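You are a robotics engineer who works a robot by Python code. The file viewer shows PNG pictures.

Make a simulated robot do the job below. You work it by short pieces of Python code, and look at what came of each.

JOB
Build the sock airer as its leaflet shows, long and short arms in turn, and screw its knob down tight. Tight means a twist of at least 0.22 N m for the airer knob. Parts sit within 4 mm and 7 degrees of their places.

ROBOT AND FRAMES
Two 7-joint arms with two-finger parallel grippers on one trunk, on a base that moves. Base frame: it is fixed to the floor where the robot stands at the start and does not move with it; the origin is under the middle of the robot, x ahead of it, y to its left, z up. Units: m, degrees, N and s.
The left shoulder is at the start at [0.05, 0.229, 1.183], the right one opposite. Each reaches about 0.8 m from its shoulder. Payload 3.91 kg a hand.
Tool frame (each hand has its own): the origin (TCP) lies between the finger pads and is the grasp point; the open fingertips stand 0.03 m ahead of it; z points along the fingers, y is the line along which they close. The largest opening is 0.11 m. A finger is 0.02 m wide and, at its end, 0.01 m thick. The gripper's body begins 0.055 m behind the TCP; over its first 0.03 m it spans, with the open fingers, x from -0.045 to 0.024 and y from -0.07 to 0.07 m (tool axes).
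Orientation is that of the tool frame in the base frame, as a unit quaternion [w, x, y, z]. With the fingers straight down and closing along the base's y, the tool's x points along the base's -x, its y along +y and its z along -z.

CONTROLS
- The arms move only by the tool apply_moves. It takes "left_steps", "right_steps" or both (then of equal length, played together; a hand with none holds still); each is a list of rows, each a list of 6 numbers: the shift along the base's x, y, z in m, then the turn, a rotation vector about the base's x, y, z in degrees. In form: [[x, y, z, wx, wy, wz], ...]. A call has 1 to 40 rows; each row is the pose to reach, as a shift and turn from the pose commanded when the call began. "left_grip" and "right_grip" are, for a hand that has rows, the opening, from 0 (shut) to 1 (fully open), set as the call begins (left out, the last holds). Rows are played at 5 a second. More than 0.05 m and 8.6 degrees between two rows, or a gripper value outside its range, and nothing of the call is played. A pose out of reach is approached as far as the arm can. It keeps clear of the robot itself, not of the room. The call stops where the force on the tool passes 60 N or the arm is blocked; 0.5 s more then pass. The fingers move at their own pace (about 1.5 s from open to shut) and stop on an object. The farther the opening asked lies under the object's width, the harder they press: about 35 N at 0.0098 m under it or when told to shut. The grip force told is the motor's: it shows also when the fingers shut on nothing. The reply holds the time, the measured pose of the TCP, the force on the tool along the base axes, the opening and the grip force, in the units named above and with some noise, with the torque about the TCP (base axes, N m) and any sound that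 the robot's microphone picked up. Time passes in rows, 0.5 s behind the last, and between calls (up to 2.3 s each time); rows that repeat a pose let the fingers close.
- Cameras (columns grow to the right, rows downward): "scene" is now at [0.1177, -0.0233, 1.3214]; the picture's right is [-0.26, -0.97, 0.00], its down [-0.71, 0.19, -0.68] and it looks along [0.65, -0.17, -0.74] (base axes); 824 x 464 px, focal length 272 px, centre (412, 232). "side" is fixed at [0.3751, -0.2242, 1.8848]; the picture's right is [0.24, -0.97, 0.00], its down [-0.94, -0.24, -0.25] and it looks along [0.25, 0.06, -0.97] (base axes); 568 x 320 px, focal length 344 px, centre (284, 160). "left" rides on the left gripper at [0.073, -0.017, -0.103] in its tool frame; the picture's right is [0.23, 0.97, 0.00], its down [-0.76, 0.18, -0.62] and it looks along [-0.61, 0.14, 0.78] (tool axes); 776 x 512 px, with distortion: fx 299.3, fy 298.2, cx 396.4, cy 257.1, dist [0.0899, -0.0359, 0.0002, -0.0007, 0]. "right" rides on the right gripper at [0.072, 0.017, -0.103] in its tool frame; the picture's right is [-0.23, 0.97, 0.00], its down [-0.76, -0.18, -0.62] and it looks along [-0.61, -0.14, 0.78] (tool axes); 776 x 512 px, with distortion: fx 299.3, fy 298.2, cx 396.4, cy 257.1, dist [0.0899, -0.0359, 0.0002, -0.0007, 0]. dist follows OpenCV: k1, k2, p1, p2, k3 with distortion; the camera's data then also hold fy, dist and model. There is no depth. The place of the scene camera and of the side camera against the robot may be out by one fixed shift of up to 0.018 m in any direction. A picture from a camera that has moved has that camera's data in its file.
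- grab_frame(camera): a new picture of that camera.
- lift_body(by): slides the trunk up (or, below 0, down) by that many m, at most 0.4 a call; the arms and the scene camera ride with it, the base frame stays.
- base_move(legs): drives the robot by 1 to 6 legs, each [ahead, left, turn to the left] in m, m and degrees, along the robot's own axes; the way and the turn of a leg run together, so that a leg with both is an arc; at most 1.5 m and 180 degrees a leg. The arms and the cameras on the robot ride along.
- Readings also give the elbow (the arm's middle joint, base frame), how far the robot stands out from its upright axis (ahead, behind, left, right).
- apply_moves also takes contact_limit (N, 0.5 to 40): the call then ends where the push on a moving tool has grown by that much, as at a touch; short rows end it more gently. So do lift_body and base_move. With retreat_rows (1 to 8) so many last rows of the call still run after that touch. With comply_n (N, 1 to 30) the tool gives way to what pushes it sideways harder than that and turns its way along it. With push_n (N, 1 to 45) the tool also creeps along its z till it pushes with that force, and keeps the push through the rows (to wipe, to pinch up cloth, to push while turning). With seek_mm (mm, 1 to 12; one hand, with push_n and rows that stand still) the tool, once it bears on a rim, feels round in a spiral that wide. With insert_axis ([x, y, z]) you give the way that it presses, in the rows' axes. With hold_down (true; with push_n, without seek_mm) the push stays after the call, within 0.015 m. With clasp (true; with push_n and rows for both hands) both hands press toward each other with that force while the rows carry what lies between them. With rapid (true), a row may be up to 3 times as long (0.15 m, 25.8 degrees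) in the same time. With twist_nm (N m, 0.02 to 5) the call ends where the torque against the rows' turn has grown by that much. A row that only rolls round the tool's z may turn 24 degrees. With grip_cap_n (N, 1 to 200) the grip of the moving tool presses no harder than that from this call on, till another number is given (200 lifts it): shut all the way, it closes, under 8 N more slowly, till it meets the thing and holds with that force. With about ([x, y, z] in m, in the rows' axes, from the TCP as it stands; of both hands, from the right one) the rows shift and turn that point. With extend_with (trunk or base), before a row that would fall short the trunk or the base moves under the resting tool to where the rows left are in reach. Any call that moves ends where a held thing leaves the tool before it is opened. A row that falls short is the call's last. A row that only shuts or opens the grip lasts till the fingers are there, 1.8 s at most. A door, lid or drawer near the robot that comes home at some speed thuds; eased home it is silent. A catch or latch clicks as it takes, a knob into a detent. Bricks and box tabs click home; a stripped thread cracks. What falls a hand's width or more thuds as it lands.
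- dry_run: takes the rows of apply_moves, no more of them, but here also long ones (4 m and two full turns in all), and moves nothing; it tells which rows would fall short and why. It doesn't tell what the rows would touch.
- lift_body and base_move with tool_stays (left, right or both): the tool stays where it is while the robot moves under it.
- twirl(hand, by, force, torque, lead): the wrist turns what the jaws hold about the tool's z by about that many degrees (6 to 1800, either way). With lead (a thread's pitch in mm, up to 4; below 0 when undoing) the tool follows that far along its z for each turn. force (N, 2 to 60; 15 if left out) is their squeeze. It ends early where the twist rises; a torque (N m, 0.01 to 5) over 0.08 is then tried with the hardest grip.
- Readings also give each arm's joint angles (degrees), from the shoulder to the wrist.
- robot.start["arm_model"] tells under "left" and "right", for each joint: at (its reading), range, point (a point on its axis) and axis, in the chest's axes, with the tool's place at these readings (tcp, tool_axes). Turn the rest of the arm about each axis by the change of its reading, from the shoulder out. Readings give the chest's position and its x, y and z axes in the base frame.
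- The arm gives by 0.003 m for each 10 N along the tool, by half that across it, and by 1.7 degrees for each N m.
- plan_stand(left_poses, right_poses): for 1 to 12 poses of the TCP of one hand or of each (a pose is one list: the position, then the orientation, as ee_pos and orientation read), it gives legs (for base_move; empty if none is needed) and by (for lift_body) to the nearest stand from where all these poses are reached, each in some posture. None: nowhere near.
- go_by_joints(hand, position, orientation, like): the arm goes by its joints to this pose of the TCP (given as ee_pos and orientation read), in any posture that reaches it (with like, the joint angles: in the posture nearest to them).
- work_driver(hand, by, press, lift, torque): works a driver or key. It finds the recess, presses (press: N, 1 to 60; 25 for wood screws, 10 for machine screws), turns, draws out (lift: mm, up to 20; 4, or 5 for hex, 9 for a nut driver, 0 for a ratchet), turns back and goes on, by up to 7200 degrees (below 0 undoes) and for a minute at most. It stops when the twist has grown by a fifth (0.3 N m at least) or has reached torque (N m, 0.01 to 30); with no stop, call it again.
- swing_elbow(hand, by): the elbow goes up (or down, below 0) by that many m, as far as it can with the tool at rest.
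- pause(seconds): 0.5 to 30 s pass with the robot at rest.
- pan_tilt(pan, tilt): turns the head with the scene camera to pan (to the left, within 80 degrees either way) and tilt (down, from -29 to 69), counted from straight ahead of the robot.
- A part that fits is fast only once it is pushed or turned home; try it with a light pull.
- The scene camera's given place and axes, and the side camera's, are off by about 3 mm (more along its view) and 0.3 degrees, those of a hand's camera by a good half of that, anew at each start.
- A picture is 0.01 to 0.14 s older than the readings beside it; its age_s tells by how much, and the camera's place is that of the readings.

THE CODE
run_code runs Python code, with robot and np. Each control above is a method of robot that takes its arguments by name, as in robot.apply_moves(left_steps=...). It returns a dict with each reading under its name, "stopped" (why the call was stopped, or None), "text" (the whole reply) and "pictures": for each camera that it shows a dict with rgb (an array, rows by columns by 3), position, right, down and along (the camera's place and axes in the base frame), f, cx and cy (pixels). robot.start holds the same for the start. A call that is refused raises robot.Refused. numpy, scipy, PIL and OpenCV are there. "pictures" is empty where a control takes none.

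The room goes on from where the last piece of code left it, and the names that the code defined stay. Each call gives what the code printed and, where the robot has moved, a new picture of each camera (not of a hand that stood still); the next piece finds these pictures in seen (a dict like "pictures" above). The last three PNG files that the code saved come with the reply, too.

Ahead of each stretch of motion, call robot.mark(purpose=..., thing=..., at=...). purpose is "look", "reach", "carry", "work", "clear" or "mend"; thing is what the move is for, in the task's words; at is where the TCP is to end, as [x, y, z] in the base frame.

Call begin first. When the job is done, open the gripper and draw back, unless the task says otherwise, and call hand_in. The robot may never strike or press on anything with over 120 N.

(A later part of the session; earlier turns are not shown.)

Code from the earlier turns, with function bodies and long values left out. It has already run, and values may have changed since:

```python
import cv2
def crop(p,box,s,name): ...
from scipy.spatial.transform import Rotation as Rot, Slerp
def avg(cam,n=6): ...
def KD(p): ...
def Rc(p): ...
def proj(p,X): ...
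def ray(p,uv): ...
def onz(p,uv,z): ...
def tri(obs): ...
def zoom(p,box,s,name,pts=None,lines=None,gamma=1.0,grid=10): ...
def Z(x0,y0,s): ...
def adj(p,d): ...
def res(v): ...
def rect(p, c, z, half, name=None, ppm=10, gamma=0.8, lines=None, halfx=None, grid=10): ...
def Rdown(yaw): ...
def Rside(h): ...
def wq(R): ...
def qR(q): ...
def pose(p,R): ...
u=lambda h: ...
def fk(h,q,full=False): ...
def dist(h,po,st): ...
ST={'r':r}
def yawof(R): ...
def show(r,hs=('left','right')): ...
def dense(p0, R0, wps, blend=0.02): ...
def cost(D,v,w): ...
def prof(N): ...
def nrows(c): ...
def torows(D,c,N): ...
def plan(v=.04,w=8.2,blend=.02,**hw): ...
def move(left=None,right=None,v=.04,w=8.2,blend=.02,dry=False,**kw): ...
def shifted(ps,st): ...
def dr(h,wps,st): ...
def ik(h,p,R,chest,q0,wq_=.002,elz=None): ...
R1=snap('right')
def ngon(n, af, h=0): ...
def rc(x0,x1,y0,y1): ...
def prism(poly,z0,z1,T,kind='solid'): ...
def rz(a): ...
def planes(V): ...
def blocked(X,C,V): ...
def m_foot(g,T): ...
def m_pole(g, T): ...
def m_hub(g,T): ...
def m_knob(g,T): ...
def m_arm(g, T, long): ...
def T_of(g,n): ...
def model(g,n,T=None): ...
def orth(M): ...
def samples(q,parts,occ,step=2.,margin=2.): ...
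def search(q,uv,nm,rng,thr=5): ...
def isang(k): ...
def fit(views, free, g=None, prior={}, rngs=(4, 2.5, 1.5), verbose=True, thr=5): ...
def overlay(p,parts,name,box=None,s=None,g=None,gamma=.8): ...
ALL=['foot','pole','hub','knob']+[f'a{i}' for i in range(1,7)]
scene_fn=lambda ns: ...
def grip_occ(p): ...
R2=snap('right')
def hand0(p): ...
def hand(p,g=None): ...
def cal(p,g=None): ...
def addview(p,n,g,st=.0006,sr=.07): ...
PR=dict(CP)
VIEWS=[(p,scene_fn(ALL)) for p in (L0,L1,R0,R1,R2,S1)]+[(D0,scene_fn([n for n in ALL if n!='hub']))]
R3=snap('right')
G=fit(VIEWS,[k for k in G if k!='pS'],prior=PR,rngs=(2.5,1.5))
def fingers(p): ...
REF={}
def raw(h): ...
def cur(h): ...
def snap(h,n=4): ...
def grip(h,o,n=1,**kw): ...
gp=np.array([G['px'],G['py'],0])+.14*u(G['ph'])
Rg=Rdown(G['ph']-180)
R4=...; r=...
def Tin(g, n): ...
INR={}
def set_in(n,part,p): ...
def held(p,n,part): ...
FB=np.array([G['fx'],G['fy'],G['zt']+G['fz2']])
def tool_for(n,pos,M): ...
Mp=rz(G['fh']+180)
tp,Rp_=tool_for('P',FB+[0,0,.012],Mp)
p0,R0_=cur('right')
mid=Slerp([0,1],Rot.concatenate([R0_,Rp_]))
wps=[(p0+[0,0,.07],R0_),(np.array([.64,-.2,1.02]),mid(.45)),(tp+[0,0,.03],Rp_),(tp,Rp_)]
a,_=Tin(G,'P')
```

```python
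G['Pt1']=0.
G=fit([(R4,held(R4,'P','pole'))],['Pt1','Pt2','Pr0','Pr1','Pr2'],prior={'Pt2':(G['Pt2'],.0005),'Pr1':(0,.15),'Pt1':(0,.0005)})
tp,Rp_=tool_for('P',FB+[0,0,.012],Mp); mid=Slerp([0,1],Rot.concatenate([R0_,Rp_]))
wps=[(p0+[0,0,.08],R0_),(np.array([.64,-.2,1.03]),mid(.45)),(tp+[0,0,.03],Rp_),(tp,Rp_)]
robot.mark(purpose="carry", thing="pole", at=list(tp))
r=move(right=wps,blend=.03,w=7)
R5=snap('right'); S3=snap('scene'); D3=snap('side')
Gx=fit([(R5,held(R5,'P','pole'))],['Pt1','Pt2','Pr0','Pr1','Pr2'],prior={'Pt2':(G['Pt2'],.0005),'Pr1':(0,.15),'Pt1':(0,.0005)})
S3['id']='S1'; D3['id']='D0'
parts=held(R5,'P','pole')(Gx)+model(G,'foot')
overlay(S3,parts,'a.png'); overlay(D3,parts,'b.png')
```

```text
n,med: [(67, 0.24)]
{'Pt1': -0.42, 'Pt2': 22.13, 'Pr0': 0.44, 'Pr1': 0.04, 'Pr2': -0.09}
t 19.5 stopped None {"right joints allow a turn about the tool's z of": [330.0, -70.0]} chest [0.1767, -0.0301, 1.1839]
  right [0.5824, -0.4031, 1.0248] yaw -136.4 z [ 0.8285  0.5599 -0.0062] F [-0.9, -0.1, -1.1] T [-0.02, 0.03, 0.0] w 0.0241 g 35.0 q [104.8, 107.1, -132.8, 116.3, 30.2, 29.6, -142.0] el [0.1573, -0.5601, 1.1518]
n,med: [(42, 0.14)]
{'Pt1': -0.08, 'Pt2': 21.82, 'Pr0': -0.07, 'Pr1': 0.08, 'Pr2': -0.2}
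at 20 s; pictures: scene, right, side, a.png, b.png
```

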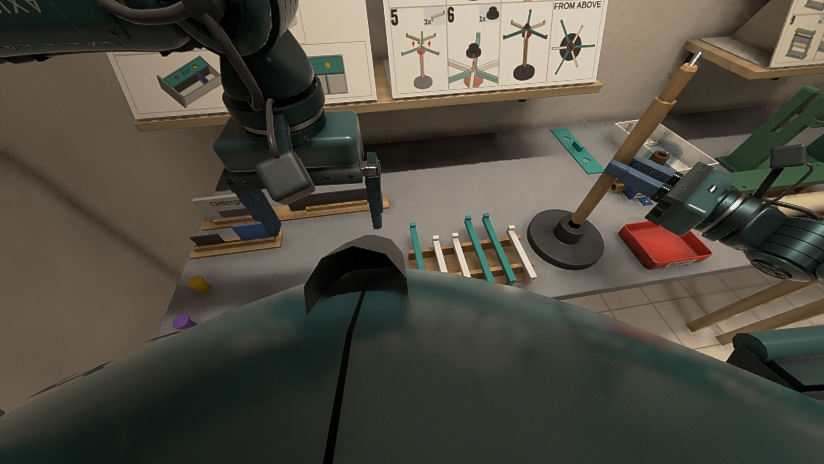

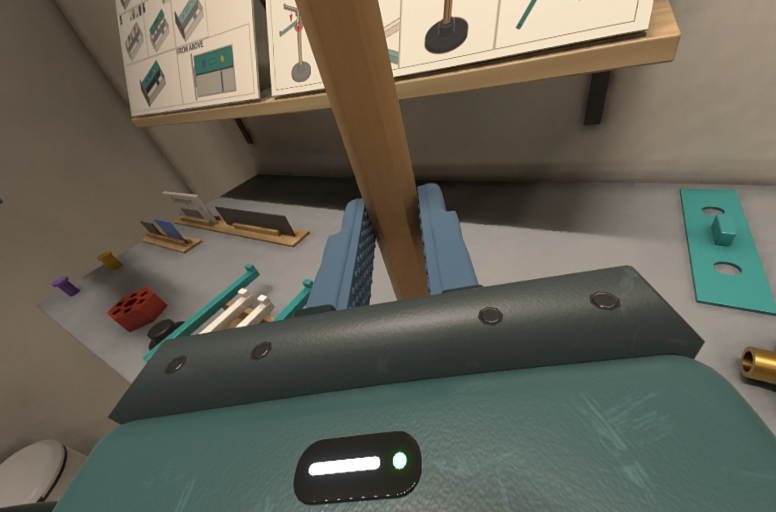

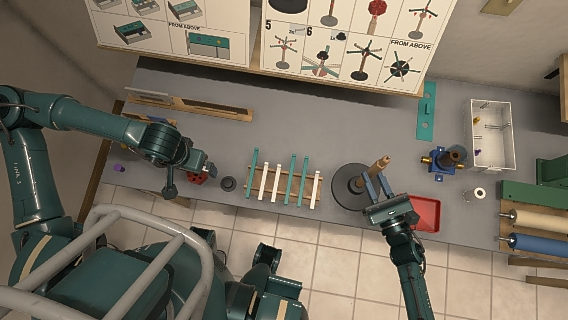

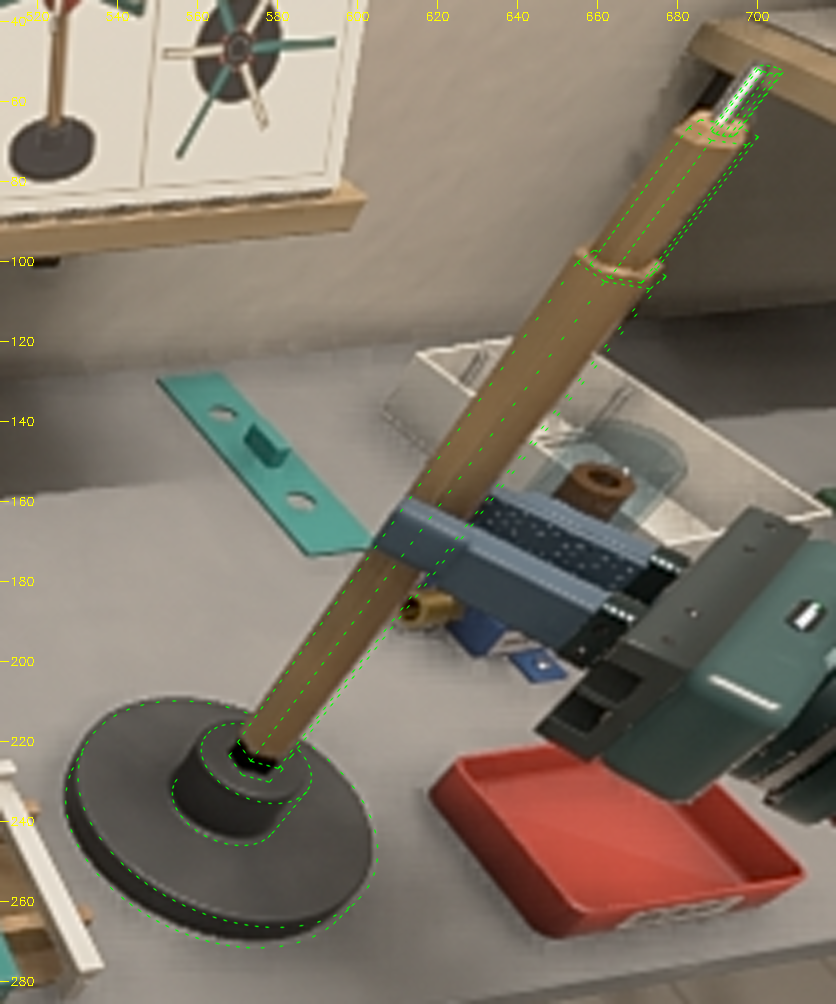

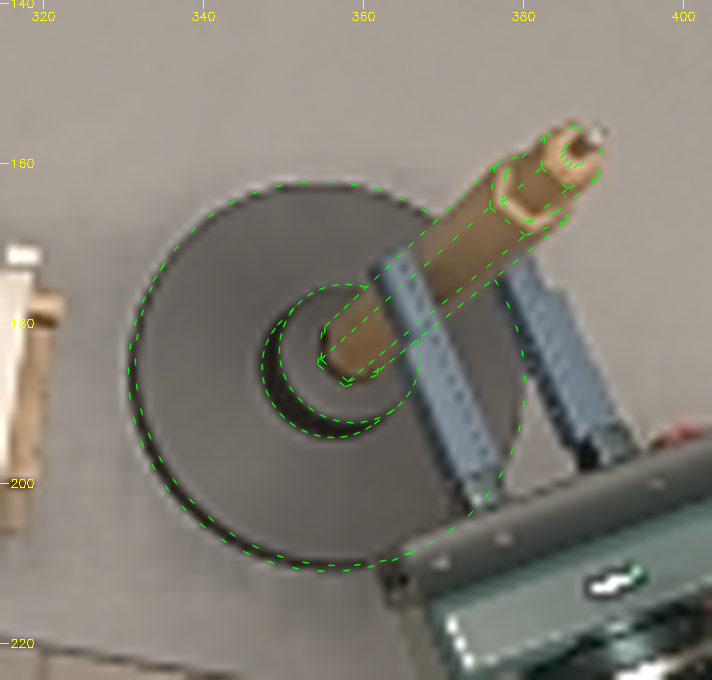

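```python
G=Gx
pr={}; pr.update(addview(S3,'S3',G,.012,.3)); pr.update(addview(R5,'R5',G,.0006,.12))
for i in range(3): G[f'S3t{i}']=G[f'S1t{i}']; pr[f'S3t{i}']=(G[f'S1t{i}'],.002)
both=lambda *f:(lambda g:[x for k in f for x in k(g)])
hp=held(R5,'P','pole')
def pole_now(g,p): 
    t,R=hand(p,g); a,M=Tin(g,'P'); M=R@M; print('end-socket mm',(t+R@a-FB)*1000,'axis',M[:,2],'head',np.degrees(np.arctan2(M[1,0],M[0,0]))%60)
pole_now(G,R5)
G3=fit([(S3,both(hp,scene_fn(['foot','a4','a5','a6']))),(D3,both(hp,scene_fn(['foot']))),(R5,both(hp,scene_fn(['hub','a1','a2','a3','a4'])))],list(pr),prior=pr)
pole_now(G3,R5)
overlay(S3,both(hp,scene_fn(['foot']))(G3),'a.png',g=G3,box=(540,170,640,260),s=10)
overlay(R5,both(hp,scene_fn(['hub','knob','a1','a2','a3','a4']))(G3),'b.png',g=G3)
zoom(S3,(640,40,720,120),10,'c.png')
```

```text
end-socket mm [-0.5907  1.2687 11.3275] axis [-0.0012  0.0008  1.    ] head 33.86428401628066
n,med: [(654, 0.19), (181, 0.27), (373, 0.15)]
{'S3t0': -10.27, 'S3r0': -0.09, 'S3t1': -0.13, 'S3r1': 0.04, 'S3t2': -20.77, 'S3r2': -0.16, 'R5t0': 0.86, 'R5r0': -0.08, 'R5t1': -1.51, 'R5r1': 0.1, 'R5t2': 0.02, 'R5r2': 0.09}
end-socket mm [ 0.0092 -0.394  11.3008] axis [0.0006 0.0021 1.    ] head 33.9539292240799
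at 20 s; pictures: a.png, b.png, c.png
```

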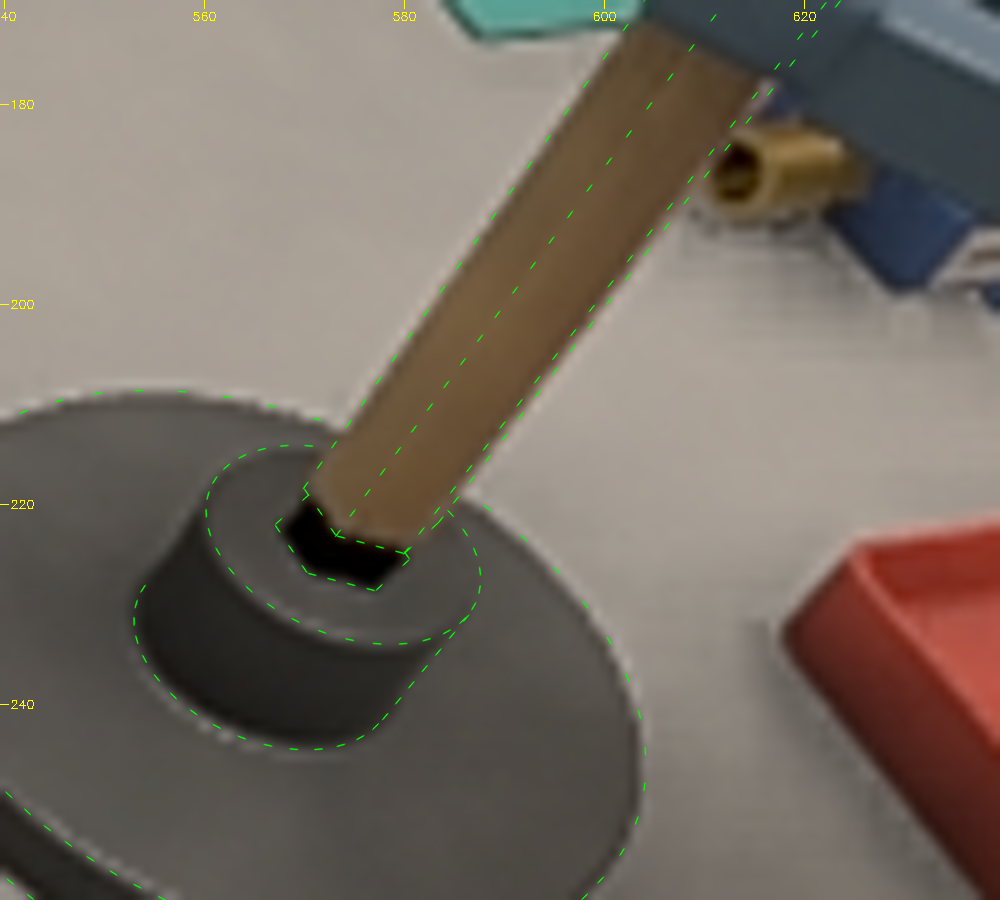

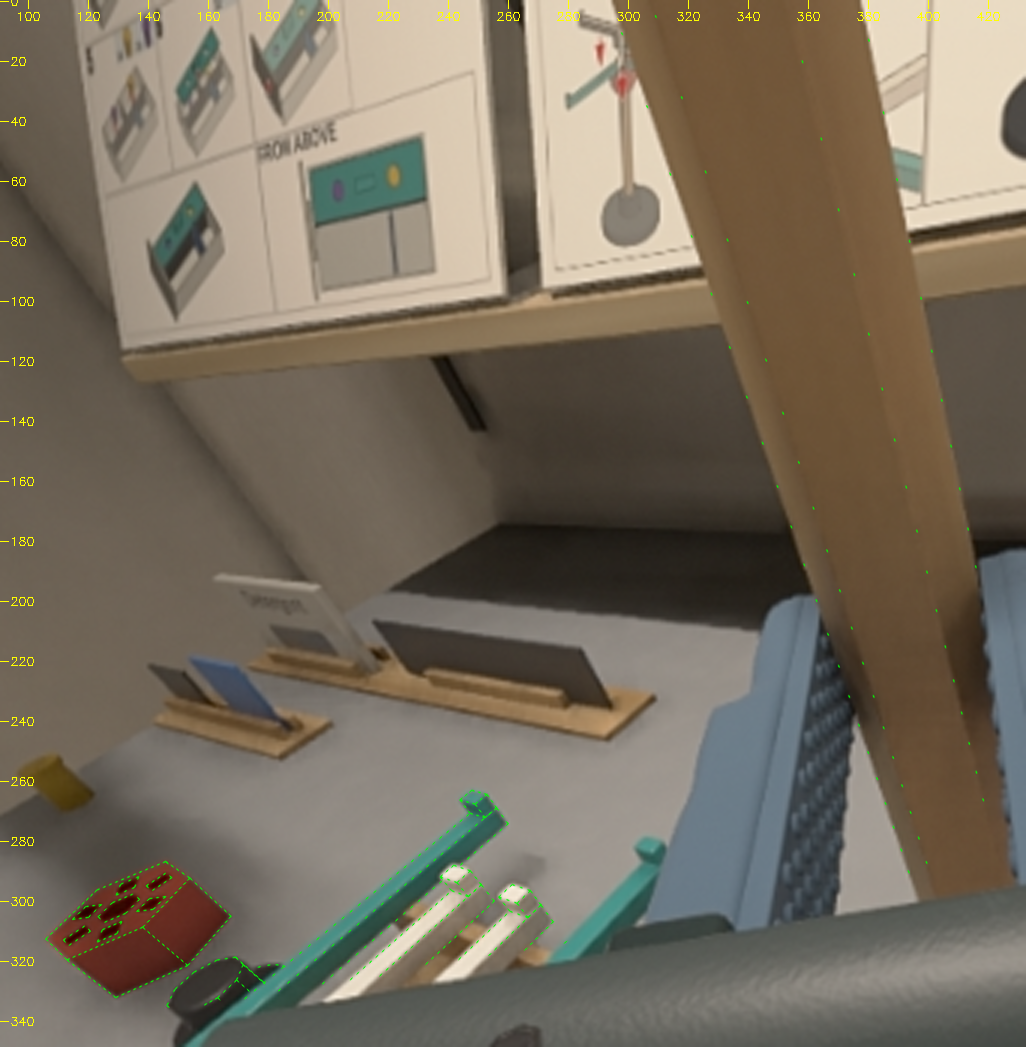

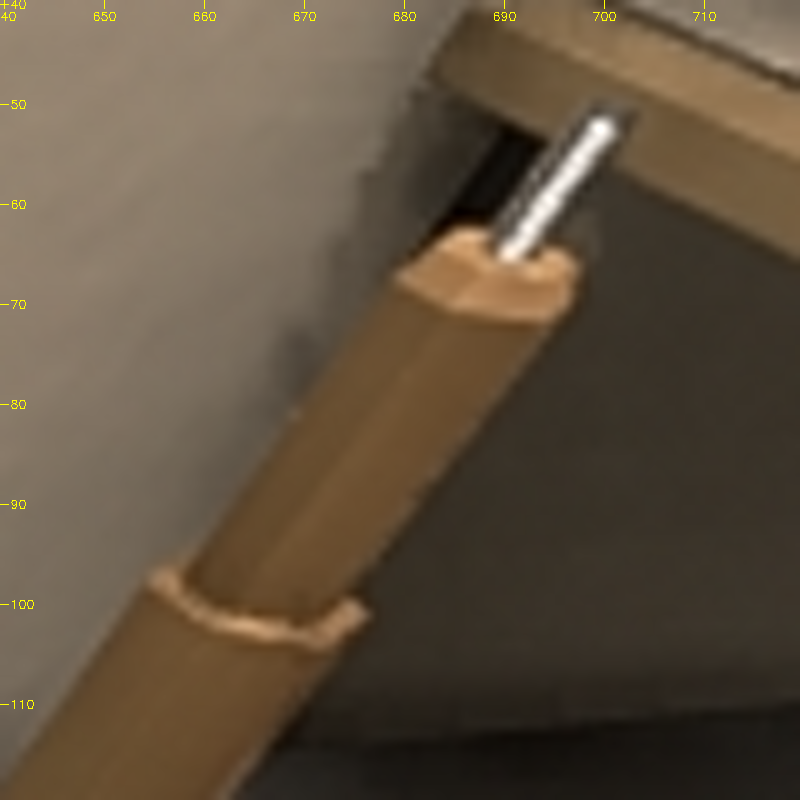

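```python
G=G3
t1,Rp_=tool_for('P',FB+[0,0,.004],Mp); t2,_=tool_for('P',FB+[0,0,-.038],Mp)
robot.mark(purpose="carry", thing="pole", at=list(t2))
r=move(right=[(t1,Rp_),(t2,Rp_)],v=.005,blend=.004,contact_limit=8)
print('depth',t1[2]-.004-r['right_ee_pos'][2]); print(r['text'][:300])
```

```text
t 22.4 stopped None {"right joints allow a turn about the tool's z of": [330.0, -10.0]} chest [0.1761, -0.0289, 1.1828]
  right [0.5822, -0.4051, 0.9755] yaw 133.8 z [ 0.8253  0.5647 -0.0005] F [1.6, 1.5, -1.5] T [0.14, -0.18, 0.0] w 0.0241 g 34.8 q [91.9, 97.6, -133.7, 110.1, 48.4, 41.3, -161.1] el [0.1988, -0.5692, 1.1696]
depth 0.038549554420126864
time: 22.4
left_ee_pos: [0.4968, 0.0483, 1.0715]
left_orientation: [0.0, -0.001, 1.0, -0.001]
left_force: [0.2, 0.3, 0.2]
left_ft_torque: [0.01, 0.02, -0.01]
left_width: 0.11
left_gripper_force: 0.0
left_joint angles: [104.0, 32.2, -87.6, 124.4, -74.7, 91.4, -87.3]
left_elbow: [0.4908, 0.3499, 1.248
at 22 s; pictures: scene, right, side
```

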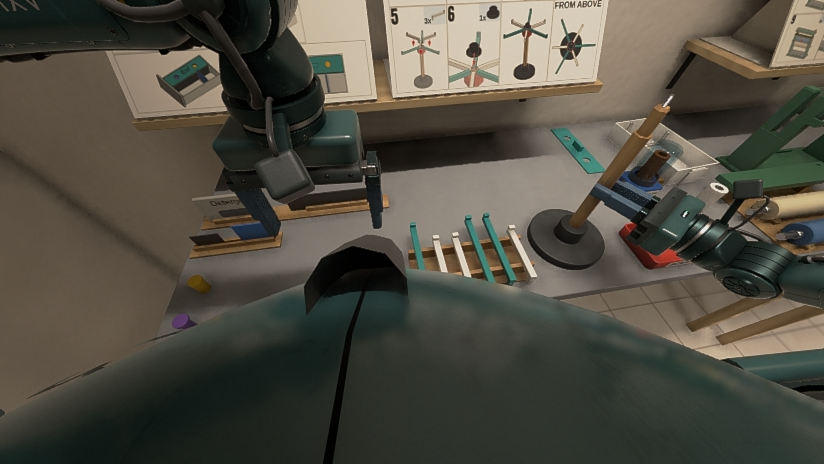

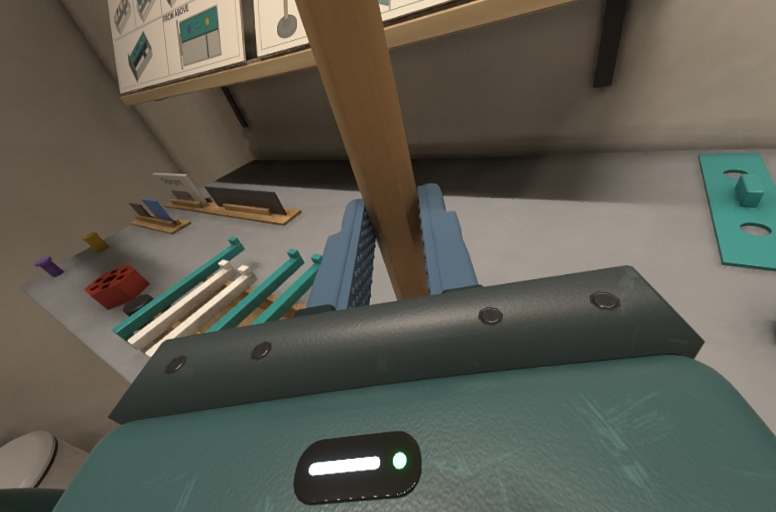

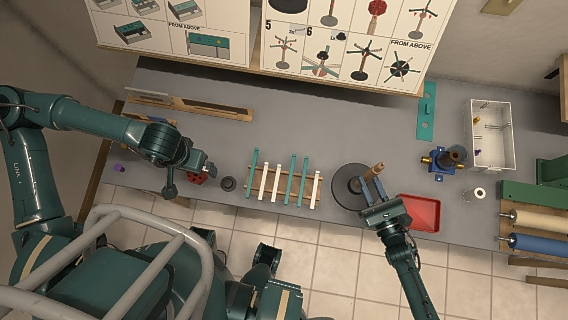

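```python
rows=[[.0003,.0003,-.002*k,0,0,0] for k in range(1,10)]
t=robot.dry_run(right_steps=rows)['text']; print(t)
if 'every row' in t:
    robot.mark(purpose="work", thing="pole", at=list(t2-[0,0,.01]))
    r=show(robot.apply_moves(right_steps=rows,contact_limit=15),['right'])
    print('depth',t1[2]-.004-r['right_ee_pos'][2])
```

```text
every row is in reach
t 24.4 stopped stopped in row 8 (right hand): the force on the tool changed by as much as was asked; the commanded pose now lies on the row's line, as far along as the tool got {"right joints allow a turn about the tool's z of": [330.0, -10.0], 'stopped in row 8 (right hand)': "the force on the tool changed by as much as was asked; the commanded pose now lies on the row's line, as far along as the tool got"} chest [0.1756, -0.0289, 1.1831]
  right [0.5827, -0.4038, 0.9695] yaw 40.4 z [0.8245 0.5658 0.0107] F [0.7, -0.2, 2.7] T [-0.02, -0.07, 0.0] w 0.0241 g 35.4 q [84.8, 95.4, -129.1, 109.1, 52.0, 43.9, -164.4] el [0.2147, -0.5689, 1.1714]
depth 0.04454955442012687
at 24 s; pictures: scene, right, side
```

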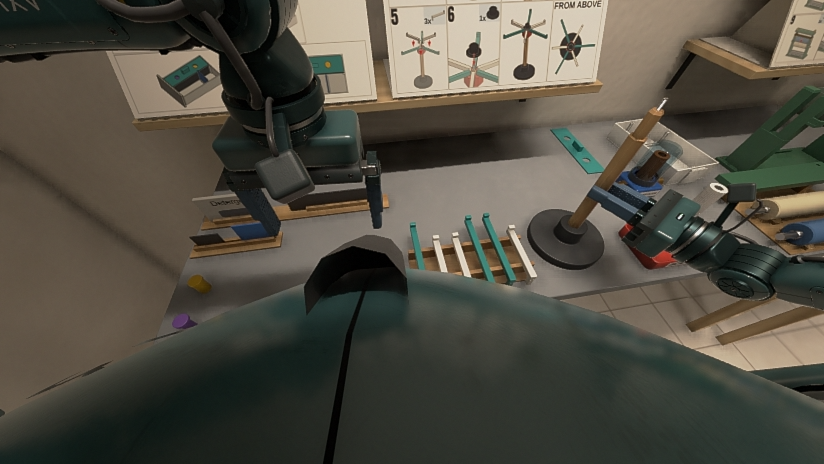

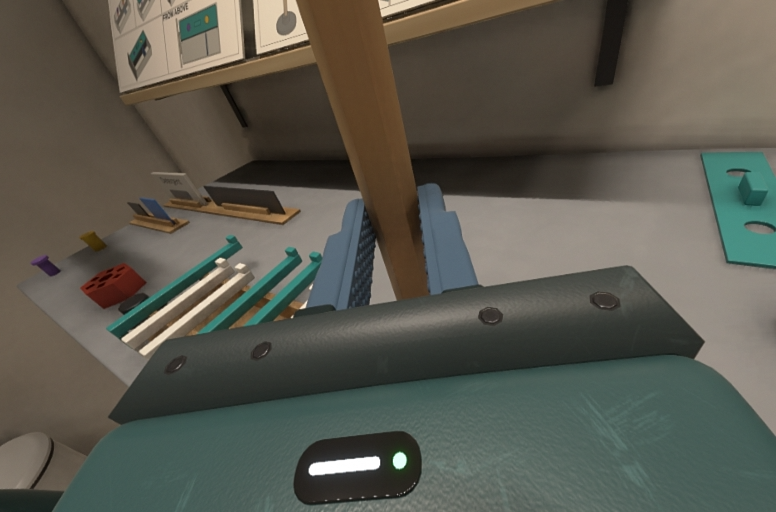

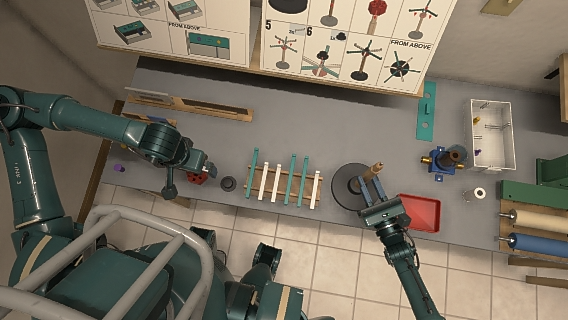

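```python
zz=Z(360,65,7); q=cal(R1)
V=model(G,'foot')[2][0][6:]; U=proj(q,V); k=np.argmin(np.linalg.norm(U-zz(556,774),axis=1)); print(U[k],zz(556,774),zz(535,678))
for d in (.035,.04,.045,.05,.055): print(d,proj(q,V[k]-[0,0,d]))
zoom(R1,(420,148,454,182),28,'a.png',lines=[proj(q,np.r_[V,V[:1]]),proj(q,np.r_[V,V[:1]]-[0,0,.0445])],gamma=.6)
print(r['text'][-700:])
```

```text
[439.0988 175.0718] [439.     175.1429] [436.     161.4286]
0.035 [[435.9344 163.1281]]
0.04 [[435.5202 161.5605]]
0.045 [[435.1145 160.0245]]
0.05 [[434.7171 158.5189]]
0.055 [[434.3277 157.043 ]]
right_ft_torque: [-0.02, -0.07, 0.0]
right_width: 0.0241
right_gripper_force: 35.4
right_joint angles: [84.8, 95.4, -129.1, 109.1, 52.0, 43.9, -164.4]
right_elbow: [0.2147, -0.5689, 1.1714]
right joints allow a turn about the tool's z of: [330.0, -10.0]
trunk travel left (down, up): [-0.403, 0.1]
robot x, y, heading: [0.1756, -0.0275, 0.0]
stands out: [0.444, 0.295, 0.435, 0.595]
chest position: [0.1756, -0.0289, 1.1831]
chest axes: [[1.0, 0.0015, 0.0002], [-0.0015, 1.0, -0.0002], [-0.0002, 0.0002, 1.0]]
head pan, tilt: [-5.0, 52.1]
stopped in row 8 (right hand): the force on the tool changed by as much as was asked; the commanded pose now lies on the row's line, as far along as the tool got
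at 24 s; pictures: a.png
```

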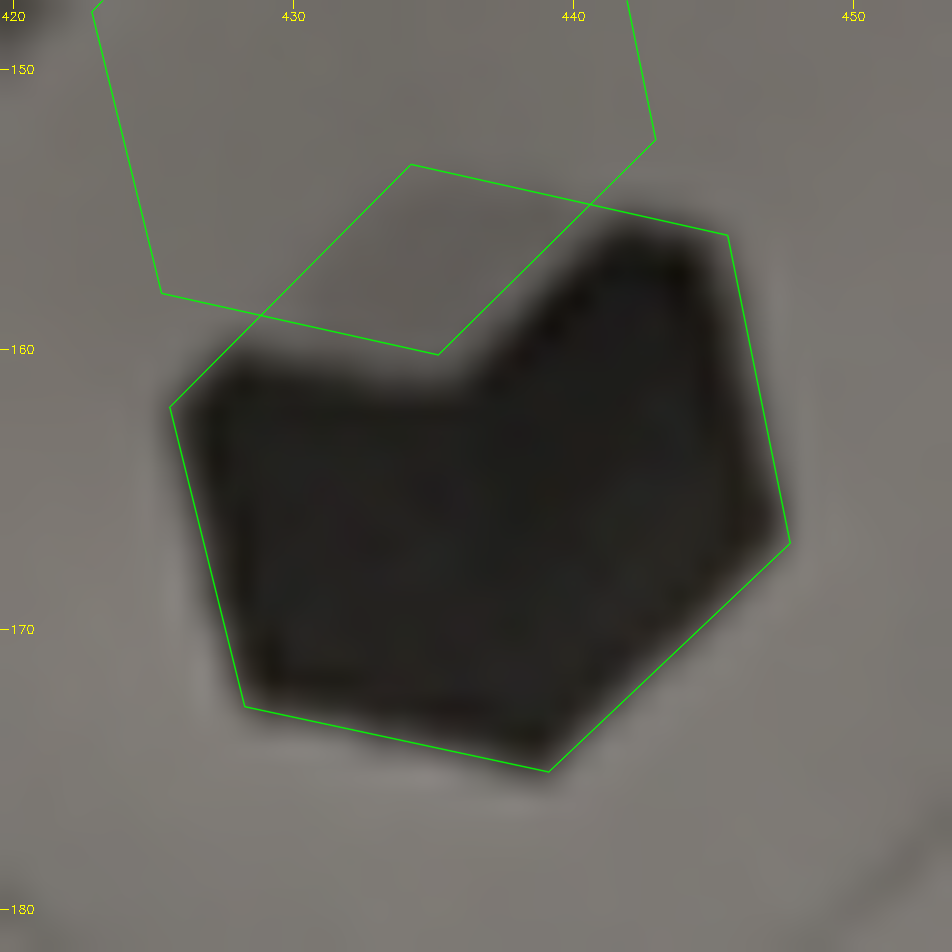

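```python
def free_part(n,part):
    return lambda g:model(g,part,Tin(g,n))
def set_world(n,pos,M):
    INR[n]=M
    for i in range(3): G[f'{n}t{i}']=pos[i]; G[f'{n}r{i}']=0.
K6=lambda n:[f'{n}{a}{i}' for a in 'tr' for i in range(3)]
set_world('W',FB-[0,0,.043],Mp)
S4=snap('scene'); pr=addview(S4,'S4',G)
for k in K6('S4'): G[k]=G['S3'+k[2:]]; pr[k]=(G[k],.001 if k[2]=='t' else .1)
G=fit([(S4,both(free_part('W','pole'),scene_fn(['foot','a4','a5','a6'])))],list(pr)+['Wt2','Wr0','Wr1'],prior={**pr,'Wr0':(0,.3),'Wr1':(0,.3)})
print('depth by camera',FB[2]-G['Wt2'])
z0_=ST['r']['right_ee_pos'][2]
robot.mark(purpose="work", thing="pole", at=list(raw('right')[0]+[0,0,.003]))
r=show(robot.apply_moves(right_steps=[[0,0,z,0,0,0] for z in (.001,.002,.003,.003,.003)],contact_limit=7),['right'])
```

```text
n,med: [(601, 0.15)]
{'S4t0': -10.75, 'S4r0': -0.12, 'S4t1': 0.32, 'S4r1': 0.04, 'S4t2': -20.2, 'S4r2': -0.14, 'Wt2': 832.1, 'Wr0': -0.08, 'Wr1': -0.03}
depth by camera 0.042102449421892674
t 25.6 stopped None {'left_mean force': [-0.16, -0.04, 0.13], 'right_mean force': [1.01, 1.07, -0.98], "right joints allow a turn about the tool's z of": [330.0, -10.0]} chest [0.176, -0.0291, 1.1832]
  right [0.5845, -0.4044, 0.973] yaw 62.2 z [0.8245 0.5659 0.0018] F [1.4, 0.3, -1.2] T [0.12, -0.13, -0.01] w 0.0241 g 35.0 q [85.0, 96.1, -128.3, 109.6, 51.0, 42.8, -163.4] el [0.2077, -0.5665, 1.1694]
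at 26 s; pictures: scene, right, side
```

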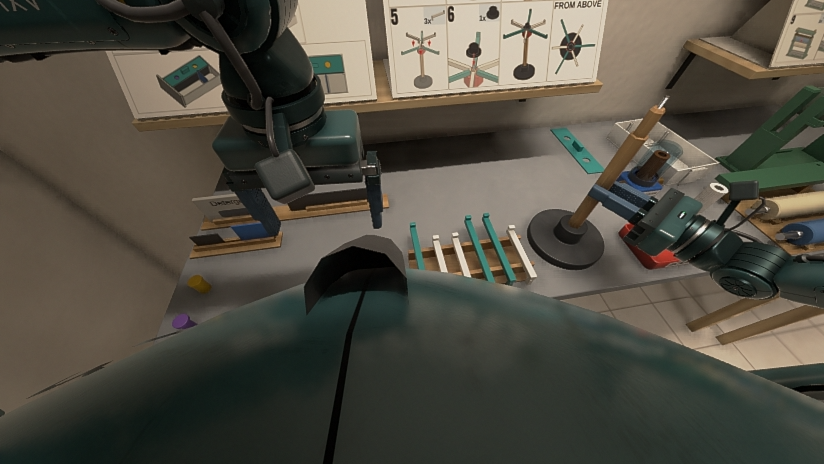

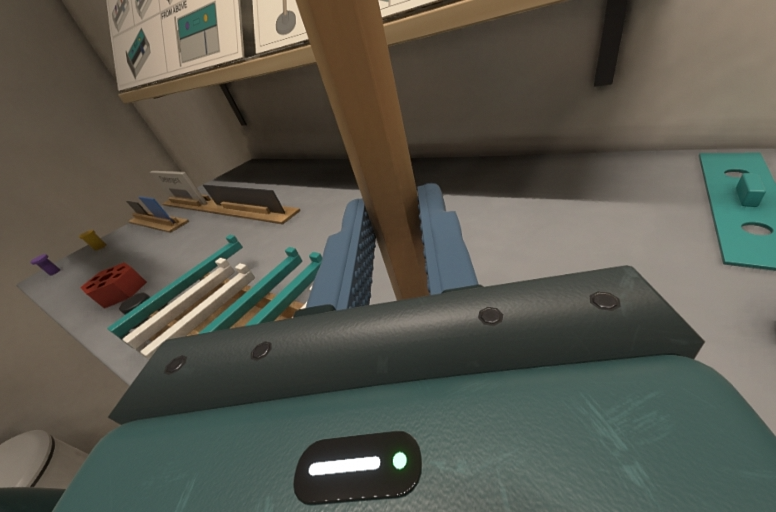

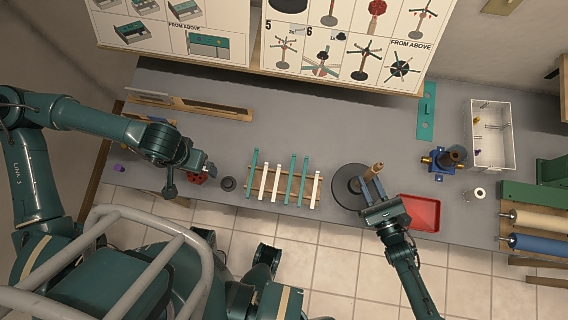

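```python
robot.mark(purpose="work", thing="pole", at=list(raw('right')[0]-[0,0,.004]))
r=show(robot.apply_moves(right_steps=[[0,0,-z,0,0,0] for z in (.002,.004,.006,.007,.007,.007)],contact_limit=20),['right'])
p0,R0_=raw('right')
wps=[(p0-.06*u(34.3)+[0,0,.01],R0_),(np.array([.50,-.42,1.10]),Rot.from_rotvec(45*u(124.3),degrees=True)*Rside(34.3)),(np.array([.50,-.36,1.14]),Rdown(-120))]
move(right=wps,dry=True)
```

```text
t 27.0 stopped None {'left_mean force': [0.23, 0.02, 0.32], 'right_mean force': [-1.45, -0.84, 10.47], "right joints allow a turn about the tool's z of": [340.0, -10.0]} chest [0.1754, -0.0293, 1.1833]
  right [0.5822, -0.4035, 0.9709] yaw -4.5 z [0.8237 0.567  0.0059] F [-1.5, -1.9, 10.0] T [-0.04, 0.04, 0.0] w 0.0241 g 34.9 q [84.6, 95.4, -128.8, 109.1, 51.8, 43.7, -164.4] el [0.2135, -0.5686, 1.1735]
16 rows: every row is in reach
at 27 s; pictures: scene, right, side
```

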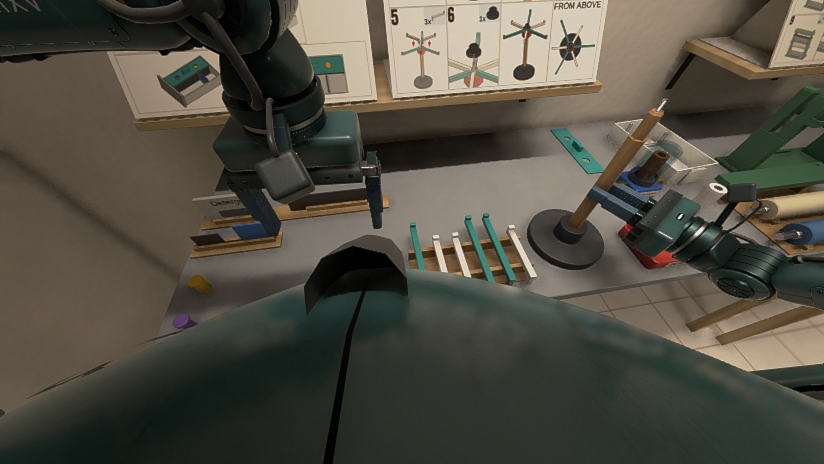

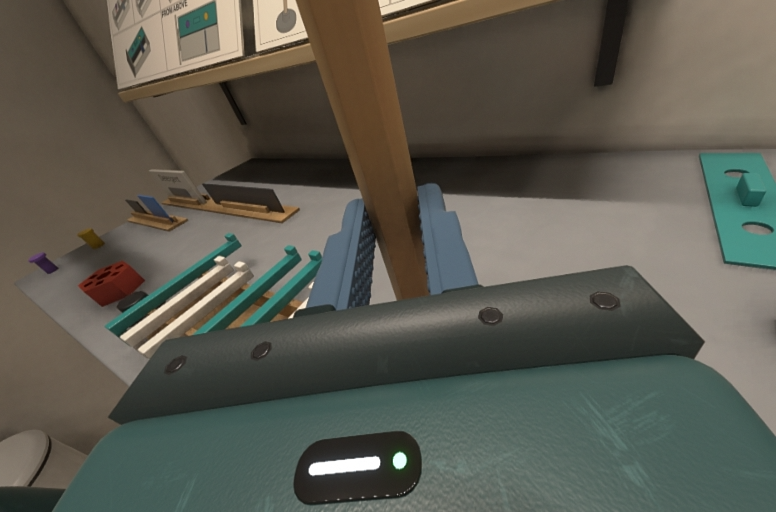

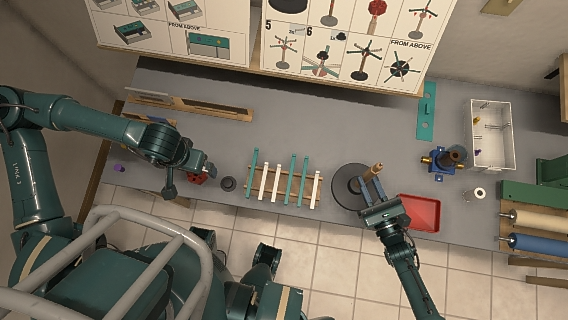

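```python
def rows_for(h,wps,v=.04,w=8.2,blend=.02,N=None,start=None):
    D=dense(*(start or cur(h)),wps,blend); c=cost(D,v,w); return torows(D,c,N or nrows(c[-1])).round(5).tolist()
def play(dry=False,**kw):
    hs=[h for h in('left','right') if kw.get(h+'_steps')]; n=max(len(kw[h+'_steps']) for h in hs)
    for h in hs: s=kw[h+'_steps']; kw[h+'_steps']=s+[s[-1]]*(n-len(s))
    t=robot.dry_run(**{k:v for k,v in kw.items() if k.endswith('steps')})['text']
    if dry or 'every row' not in t: print(n,'rows:',t); return None
    return show(robot.apply_moves(**kw),hs)
W0=lambda n:[[0.]*6]*n
hubp=np.array([G['hx'],G['hy'],0]); Rh=Rdown(G['hh']+30)
p0,R0_=raw('right')
robot.mark(purpose="clear", thing="pole", at=list(p0-.065*u(34.3)+[0,0,.02]))
r=play(right_steps=[[0,0,.002,0,0,0]]*3+rows_for('right',[(p0-.065*u(34.3)+[0,0,.02],R0_)],v=.02,start=raw('right')),right_grip=.45,
       left_steps=rows_for('left',[(hubp+[0,0,.95],Rh),(hubp+[0,0,.895],Rh)]),left_grip=.7)
L2=snap('left'); overlay(L2,scene_fn(['hub','knob','a1','a2'])(G),'a.png')
```

```text
t 29.1 stopped None {"left joints allow a turn about the tool's z of": [110.0, -240.0], "right joints allow a turn about the tool's z of": [340.0, -90.0]} chest [0.1764, -0.0293, 1.184]
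  left [0.5152, 0.0894, 0.8947] yaw 29.5 z [-0.0039 -0.001  -1.    ] F [-0.2, 0.2, 0.1] T [-0.02, 0.01, 0.02] w 0.0773 g 0.2 q [85.7, 38.8, -105.8, 123.1, -103.0, 76.5, -64.2] el [0.4782, 0.3765, 1.1582]
  right [0.5288, -0.4406, 0.9863] yaw -117.8 z [ 0.8245  0.5659 -0.0018] F [-0.1, -0.1, -0.4] T [-0.01, -0.03, 0.0] w 0.049 g 0.0 q [76.4, 107.2, -120.7, 111.0, 39.4, 47.9, -153.8] el [0.1502, -0.56, 1.1909]
at 29 s; pictures: scene, right, left, side, a.png
```

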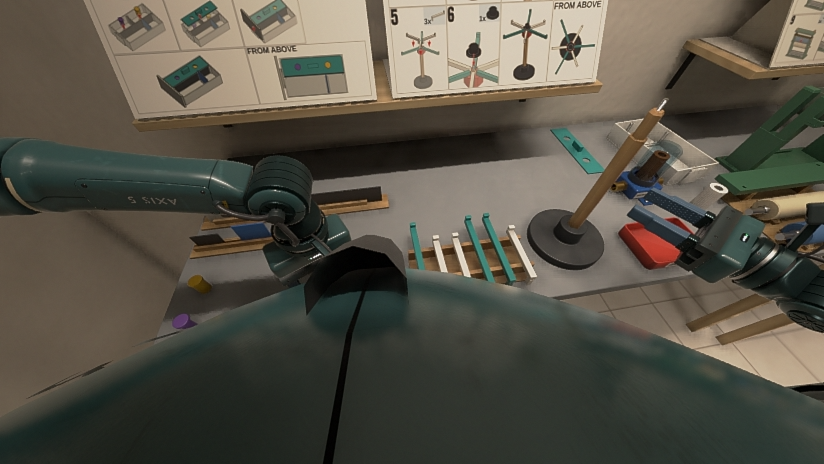

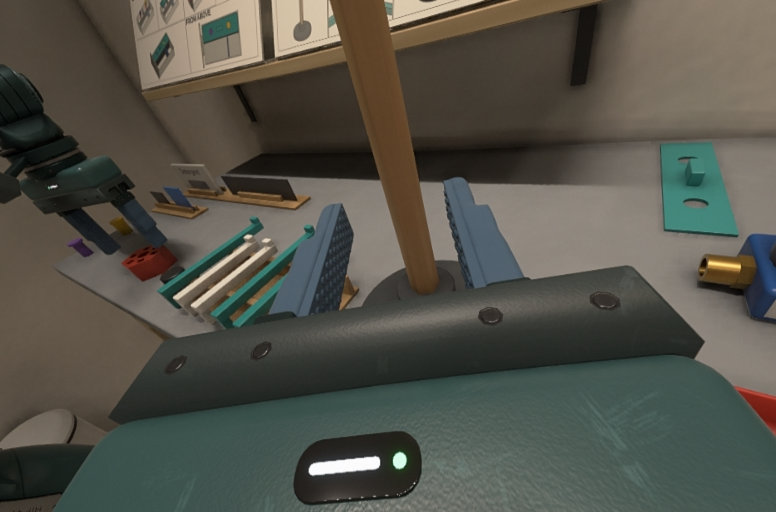

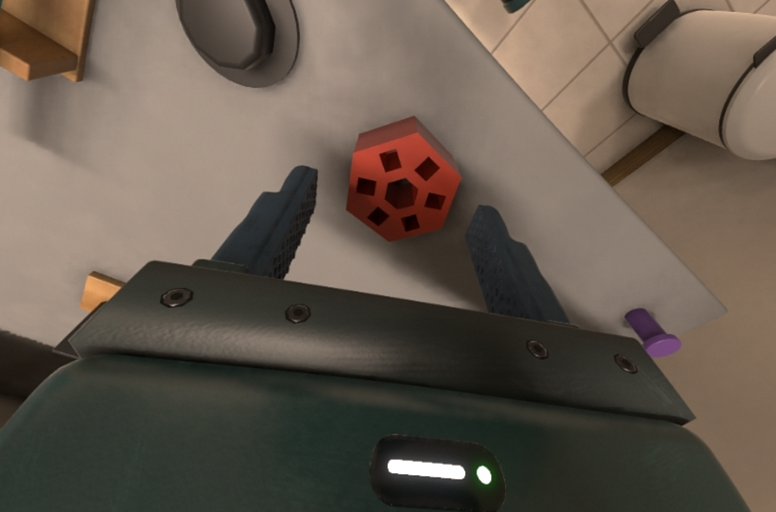

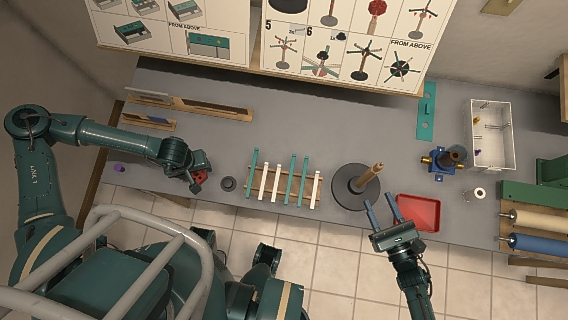

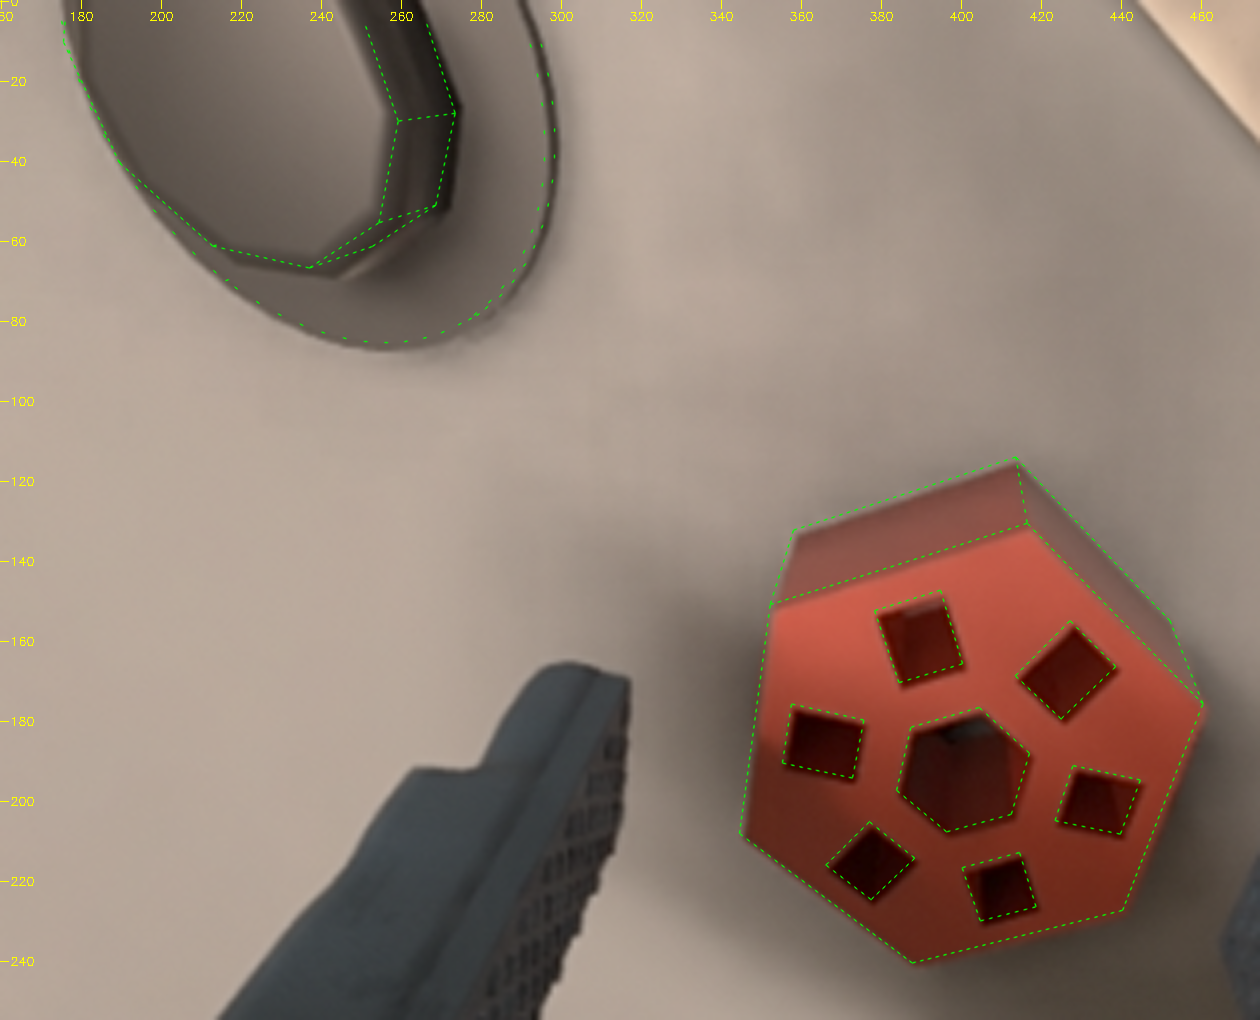

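```python
PR.update(addview(L2,'L2',G,.0006,.1)); VIEWS.append((L2,scene_fn(['hub','knob'])))
PR.update(addview(R5,'R5',G,.0006,.1)); VIEWS.append((R5,scene_fn(['hub','a1','a2','a3'])))
geo=[k for k in list(G)[:list(G).index('lc0')] if k!='pS']
G=fit(VIEWS,geo+list(PR),prior=PR,rngs=(3,1.5))
FB=np.array([G['fx'],G['fy'],G['zt']+G['fz2']])
zoom(L2,(200,150,580,330),4,'a.png',lines=fingers(L2),gamma=.5,grid=20)
hubp=np.array([G['hx'],G['hy'],0]); Rh=Rdown(G['hh']+30)
robot.mark(purpose="reach", thing="hub", at=list(hubp+[0,0,.857]))
r=move(left=[(hubp+[0,0,.857],Rh)],v=.015)
r=grip('left',0)
L3=snap('left'); set_in('H','hub',L3); G['Ht1']=0.
G=fit([(L3,held(L3,'H','hub'))],K6('H')); print(Tin(G,'H'))
```

```text
n,med: [(1477, 0.17), (1488, 0.17), (736, 0.14), (1020, 0.16), (1070, 0.17), (907, 0.19), (695, 0.21), (528, 0.23), (608, 0.1), (325, 0.14)]
{'zt': 819.39, 'fx': 600.01, 'fy': -391.34, 'fh': 34.59, 'fD': 148.44, 'fz1': 19.87, 'fB': 51.73, 'fz2': 55.44, 'fH': 22.05, 'px': 689.57, 'py': -180.59, 'ph': 95.75, 'pAF': 21.58, 'pL': 238.16, 'pAF2': 15.23, 'pL2': 40.09, 'hx': 515.05, 'hy': 91.99, 'hh': -0.48, 'hAF': 55.91, 'hH': 29.72, 'hI': 16.39, 'hR': 18.95, 'hA': 9.63, 'hB': 8.65, 'kx': 512.71, 'ky': -7.81, 'kh': -7.16, 'kD': 49.93, 'kT': 4.5, 'kAF': 28.54, 'kH': 23.56, 'aW': 11.45, 'aH': 10.64, 'aZ': 43.38, 'aL': 153.59, 'aS': 113.63, 'gA': 8.81, 'gB': 7.74, 'gL': 20.0, 'g0': -0.2, 'tL': 6.97, 'tH': 8.85, 'a1x': 481.65, 'a1y': -80.36, 'a1h': 4.33, 'a2x': 484.68, 'a2y': -119.16, 'a2h': 4.42, 'a3x': 487.69, 'a3y': -158.02, 'a3h': 4.44, 'a4x': 490.83, 'a4y': -196.92, 'a4h': 4.45, 'a5x': 493.86, 'a5y': -235.71, 'a5h': 4.42, 'a6x': 496.84, 'a6y': -274.51, 'a6h': 4.39, 'lc0': -2.02, 'lc1': 0.56, 'lc2': 1.02, 'lc3': 0.02, 'lc4': -0.13, 'lc5': 0.02, 'rc0': 1.91, 'rc1': 0.26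, 'rc2': -2.29, 'rc3': -0.05, 'rc4': -0.07, 'rc5': -0.03, 'lF': -1.18, 'rF': 4.51, 'L0t0': 0.01, 'L0r0': 0.03, 'L0t1': -0.17, 'L0r1': -0.01, 'L0t2': 0.44, 'L0r2': 0.02, 'L1t0': 0.27, 'L1r0': -0.01, 'L1t1': 0.72, 'L1r1': 0.0, 'L1t2': -0.33, 'L1r2': 0.02, 'R0t0': -0.15, 'R0r0': -0.04, 'R0t1': 0.22, 'R0r1': 0.03, 'R0t2': 0.13, 'R0r2': 0.01, 'R1t0': 0.21, 'R1r0': -0.0, 'R1t1': -0.06, 'R1r1': -0.0, 'R1t2': 0.01, 'R1r2': -0.03, 'R2t0': -0.32, 'R2r0': -0.01, 'R2t1': 0.38, 'R2r1': -0.04, 'R2t2': -0.06, 'R2r2': 0.09, 'S1t0': -7.03, 'S1r0': -0.03, 'S1t1': 0.96, 'S1r1': 0.03, 'S1t2': -19.27, 'S1r2': -0.2, 'D0t0': -8.78, 'D0r0': -0.13, 'D0t1': 0.58, 'D0r1': 0.21, 'D0t2': -10.32, 'D0r2': 0.15, 'R3t0': -0.54, 'R3r0': -0.03, 'R3t1': -0.13, 'R3r1': -0.03, 'R3t2': 0.2, 'R3r2': -0.09, 'L2t0': 0.16, 'L2r0': -0.04, 'L2t1': -0.43, 'L2r1': -0.02, 'L2t2': -0.22, 'L2r2': -0.09, 'R5t0': 0.38, 'R5r0': -0.03, 'R5t1': -0.5, 'R5r1': -0.04, 'R5t2': -0.09, 'R5r2': 0.03}
t 30.3 stopped None {"left joints allow a turn about the tool's z of": [110.0, -260.0]} chest [0.1765, -0.0293, 1.184]
  left [0.5157, 0.0922, 0.858] yaw 29.5 z [ 0.0039  0.001  -1.    ] F [-0.3, 0.0, 0.3] T [0.01, -0.01, -0.02] w 0.0773 g 0.0 q [81.5, 38.2, -108.5, 120.7, -108.7, 73.5, -64.1] el [0.4763, 0.3735, 1.1375]
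t 31.6 stopped None {'left_mean force': [0.08, 0.24, 0.19], 'right_mean force': [-0.05, 0.12, -0.01], "left joints allow a turn about the tool's z of": [110.0, -260.0]} chest [0.1764, -0.0293, 1.1839]
  left [0.5154, 0.092, 0.858] yaw 29.5 z [ 0.0053  0.0035 -1.    ] F [-0.3, 0.6, 0.3] T [-0.03, -0.02, -0.04] w 0.0548 g 35.0 q [81.5, 38.1, -108.5, 120.8, -108.8, 73.6, -64.0] el [0.476, 0.3753, 1.1424]
n,med: [(499, 0.1)]
{'Ht0': 0.38, 'Ht1': -0.06, 'Ht2': 38.57, 'Hr0': -0.18, 'Hr1': -0.06, 'Hr2': -0.06}
(array([ 0.0004, -0.0001,  0.0386]), array([[-0.8662, -0.4997, -0.0036],
       [-0.4997,  0.8662, -0.0034],
       [ 0.0048, -0.0012, -1.    ]]))
at 32 s; pictures: scene, right, left, side, a.png
```

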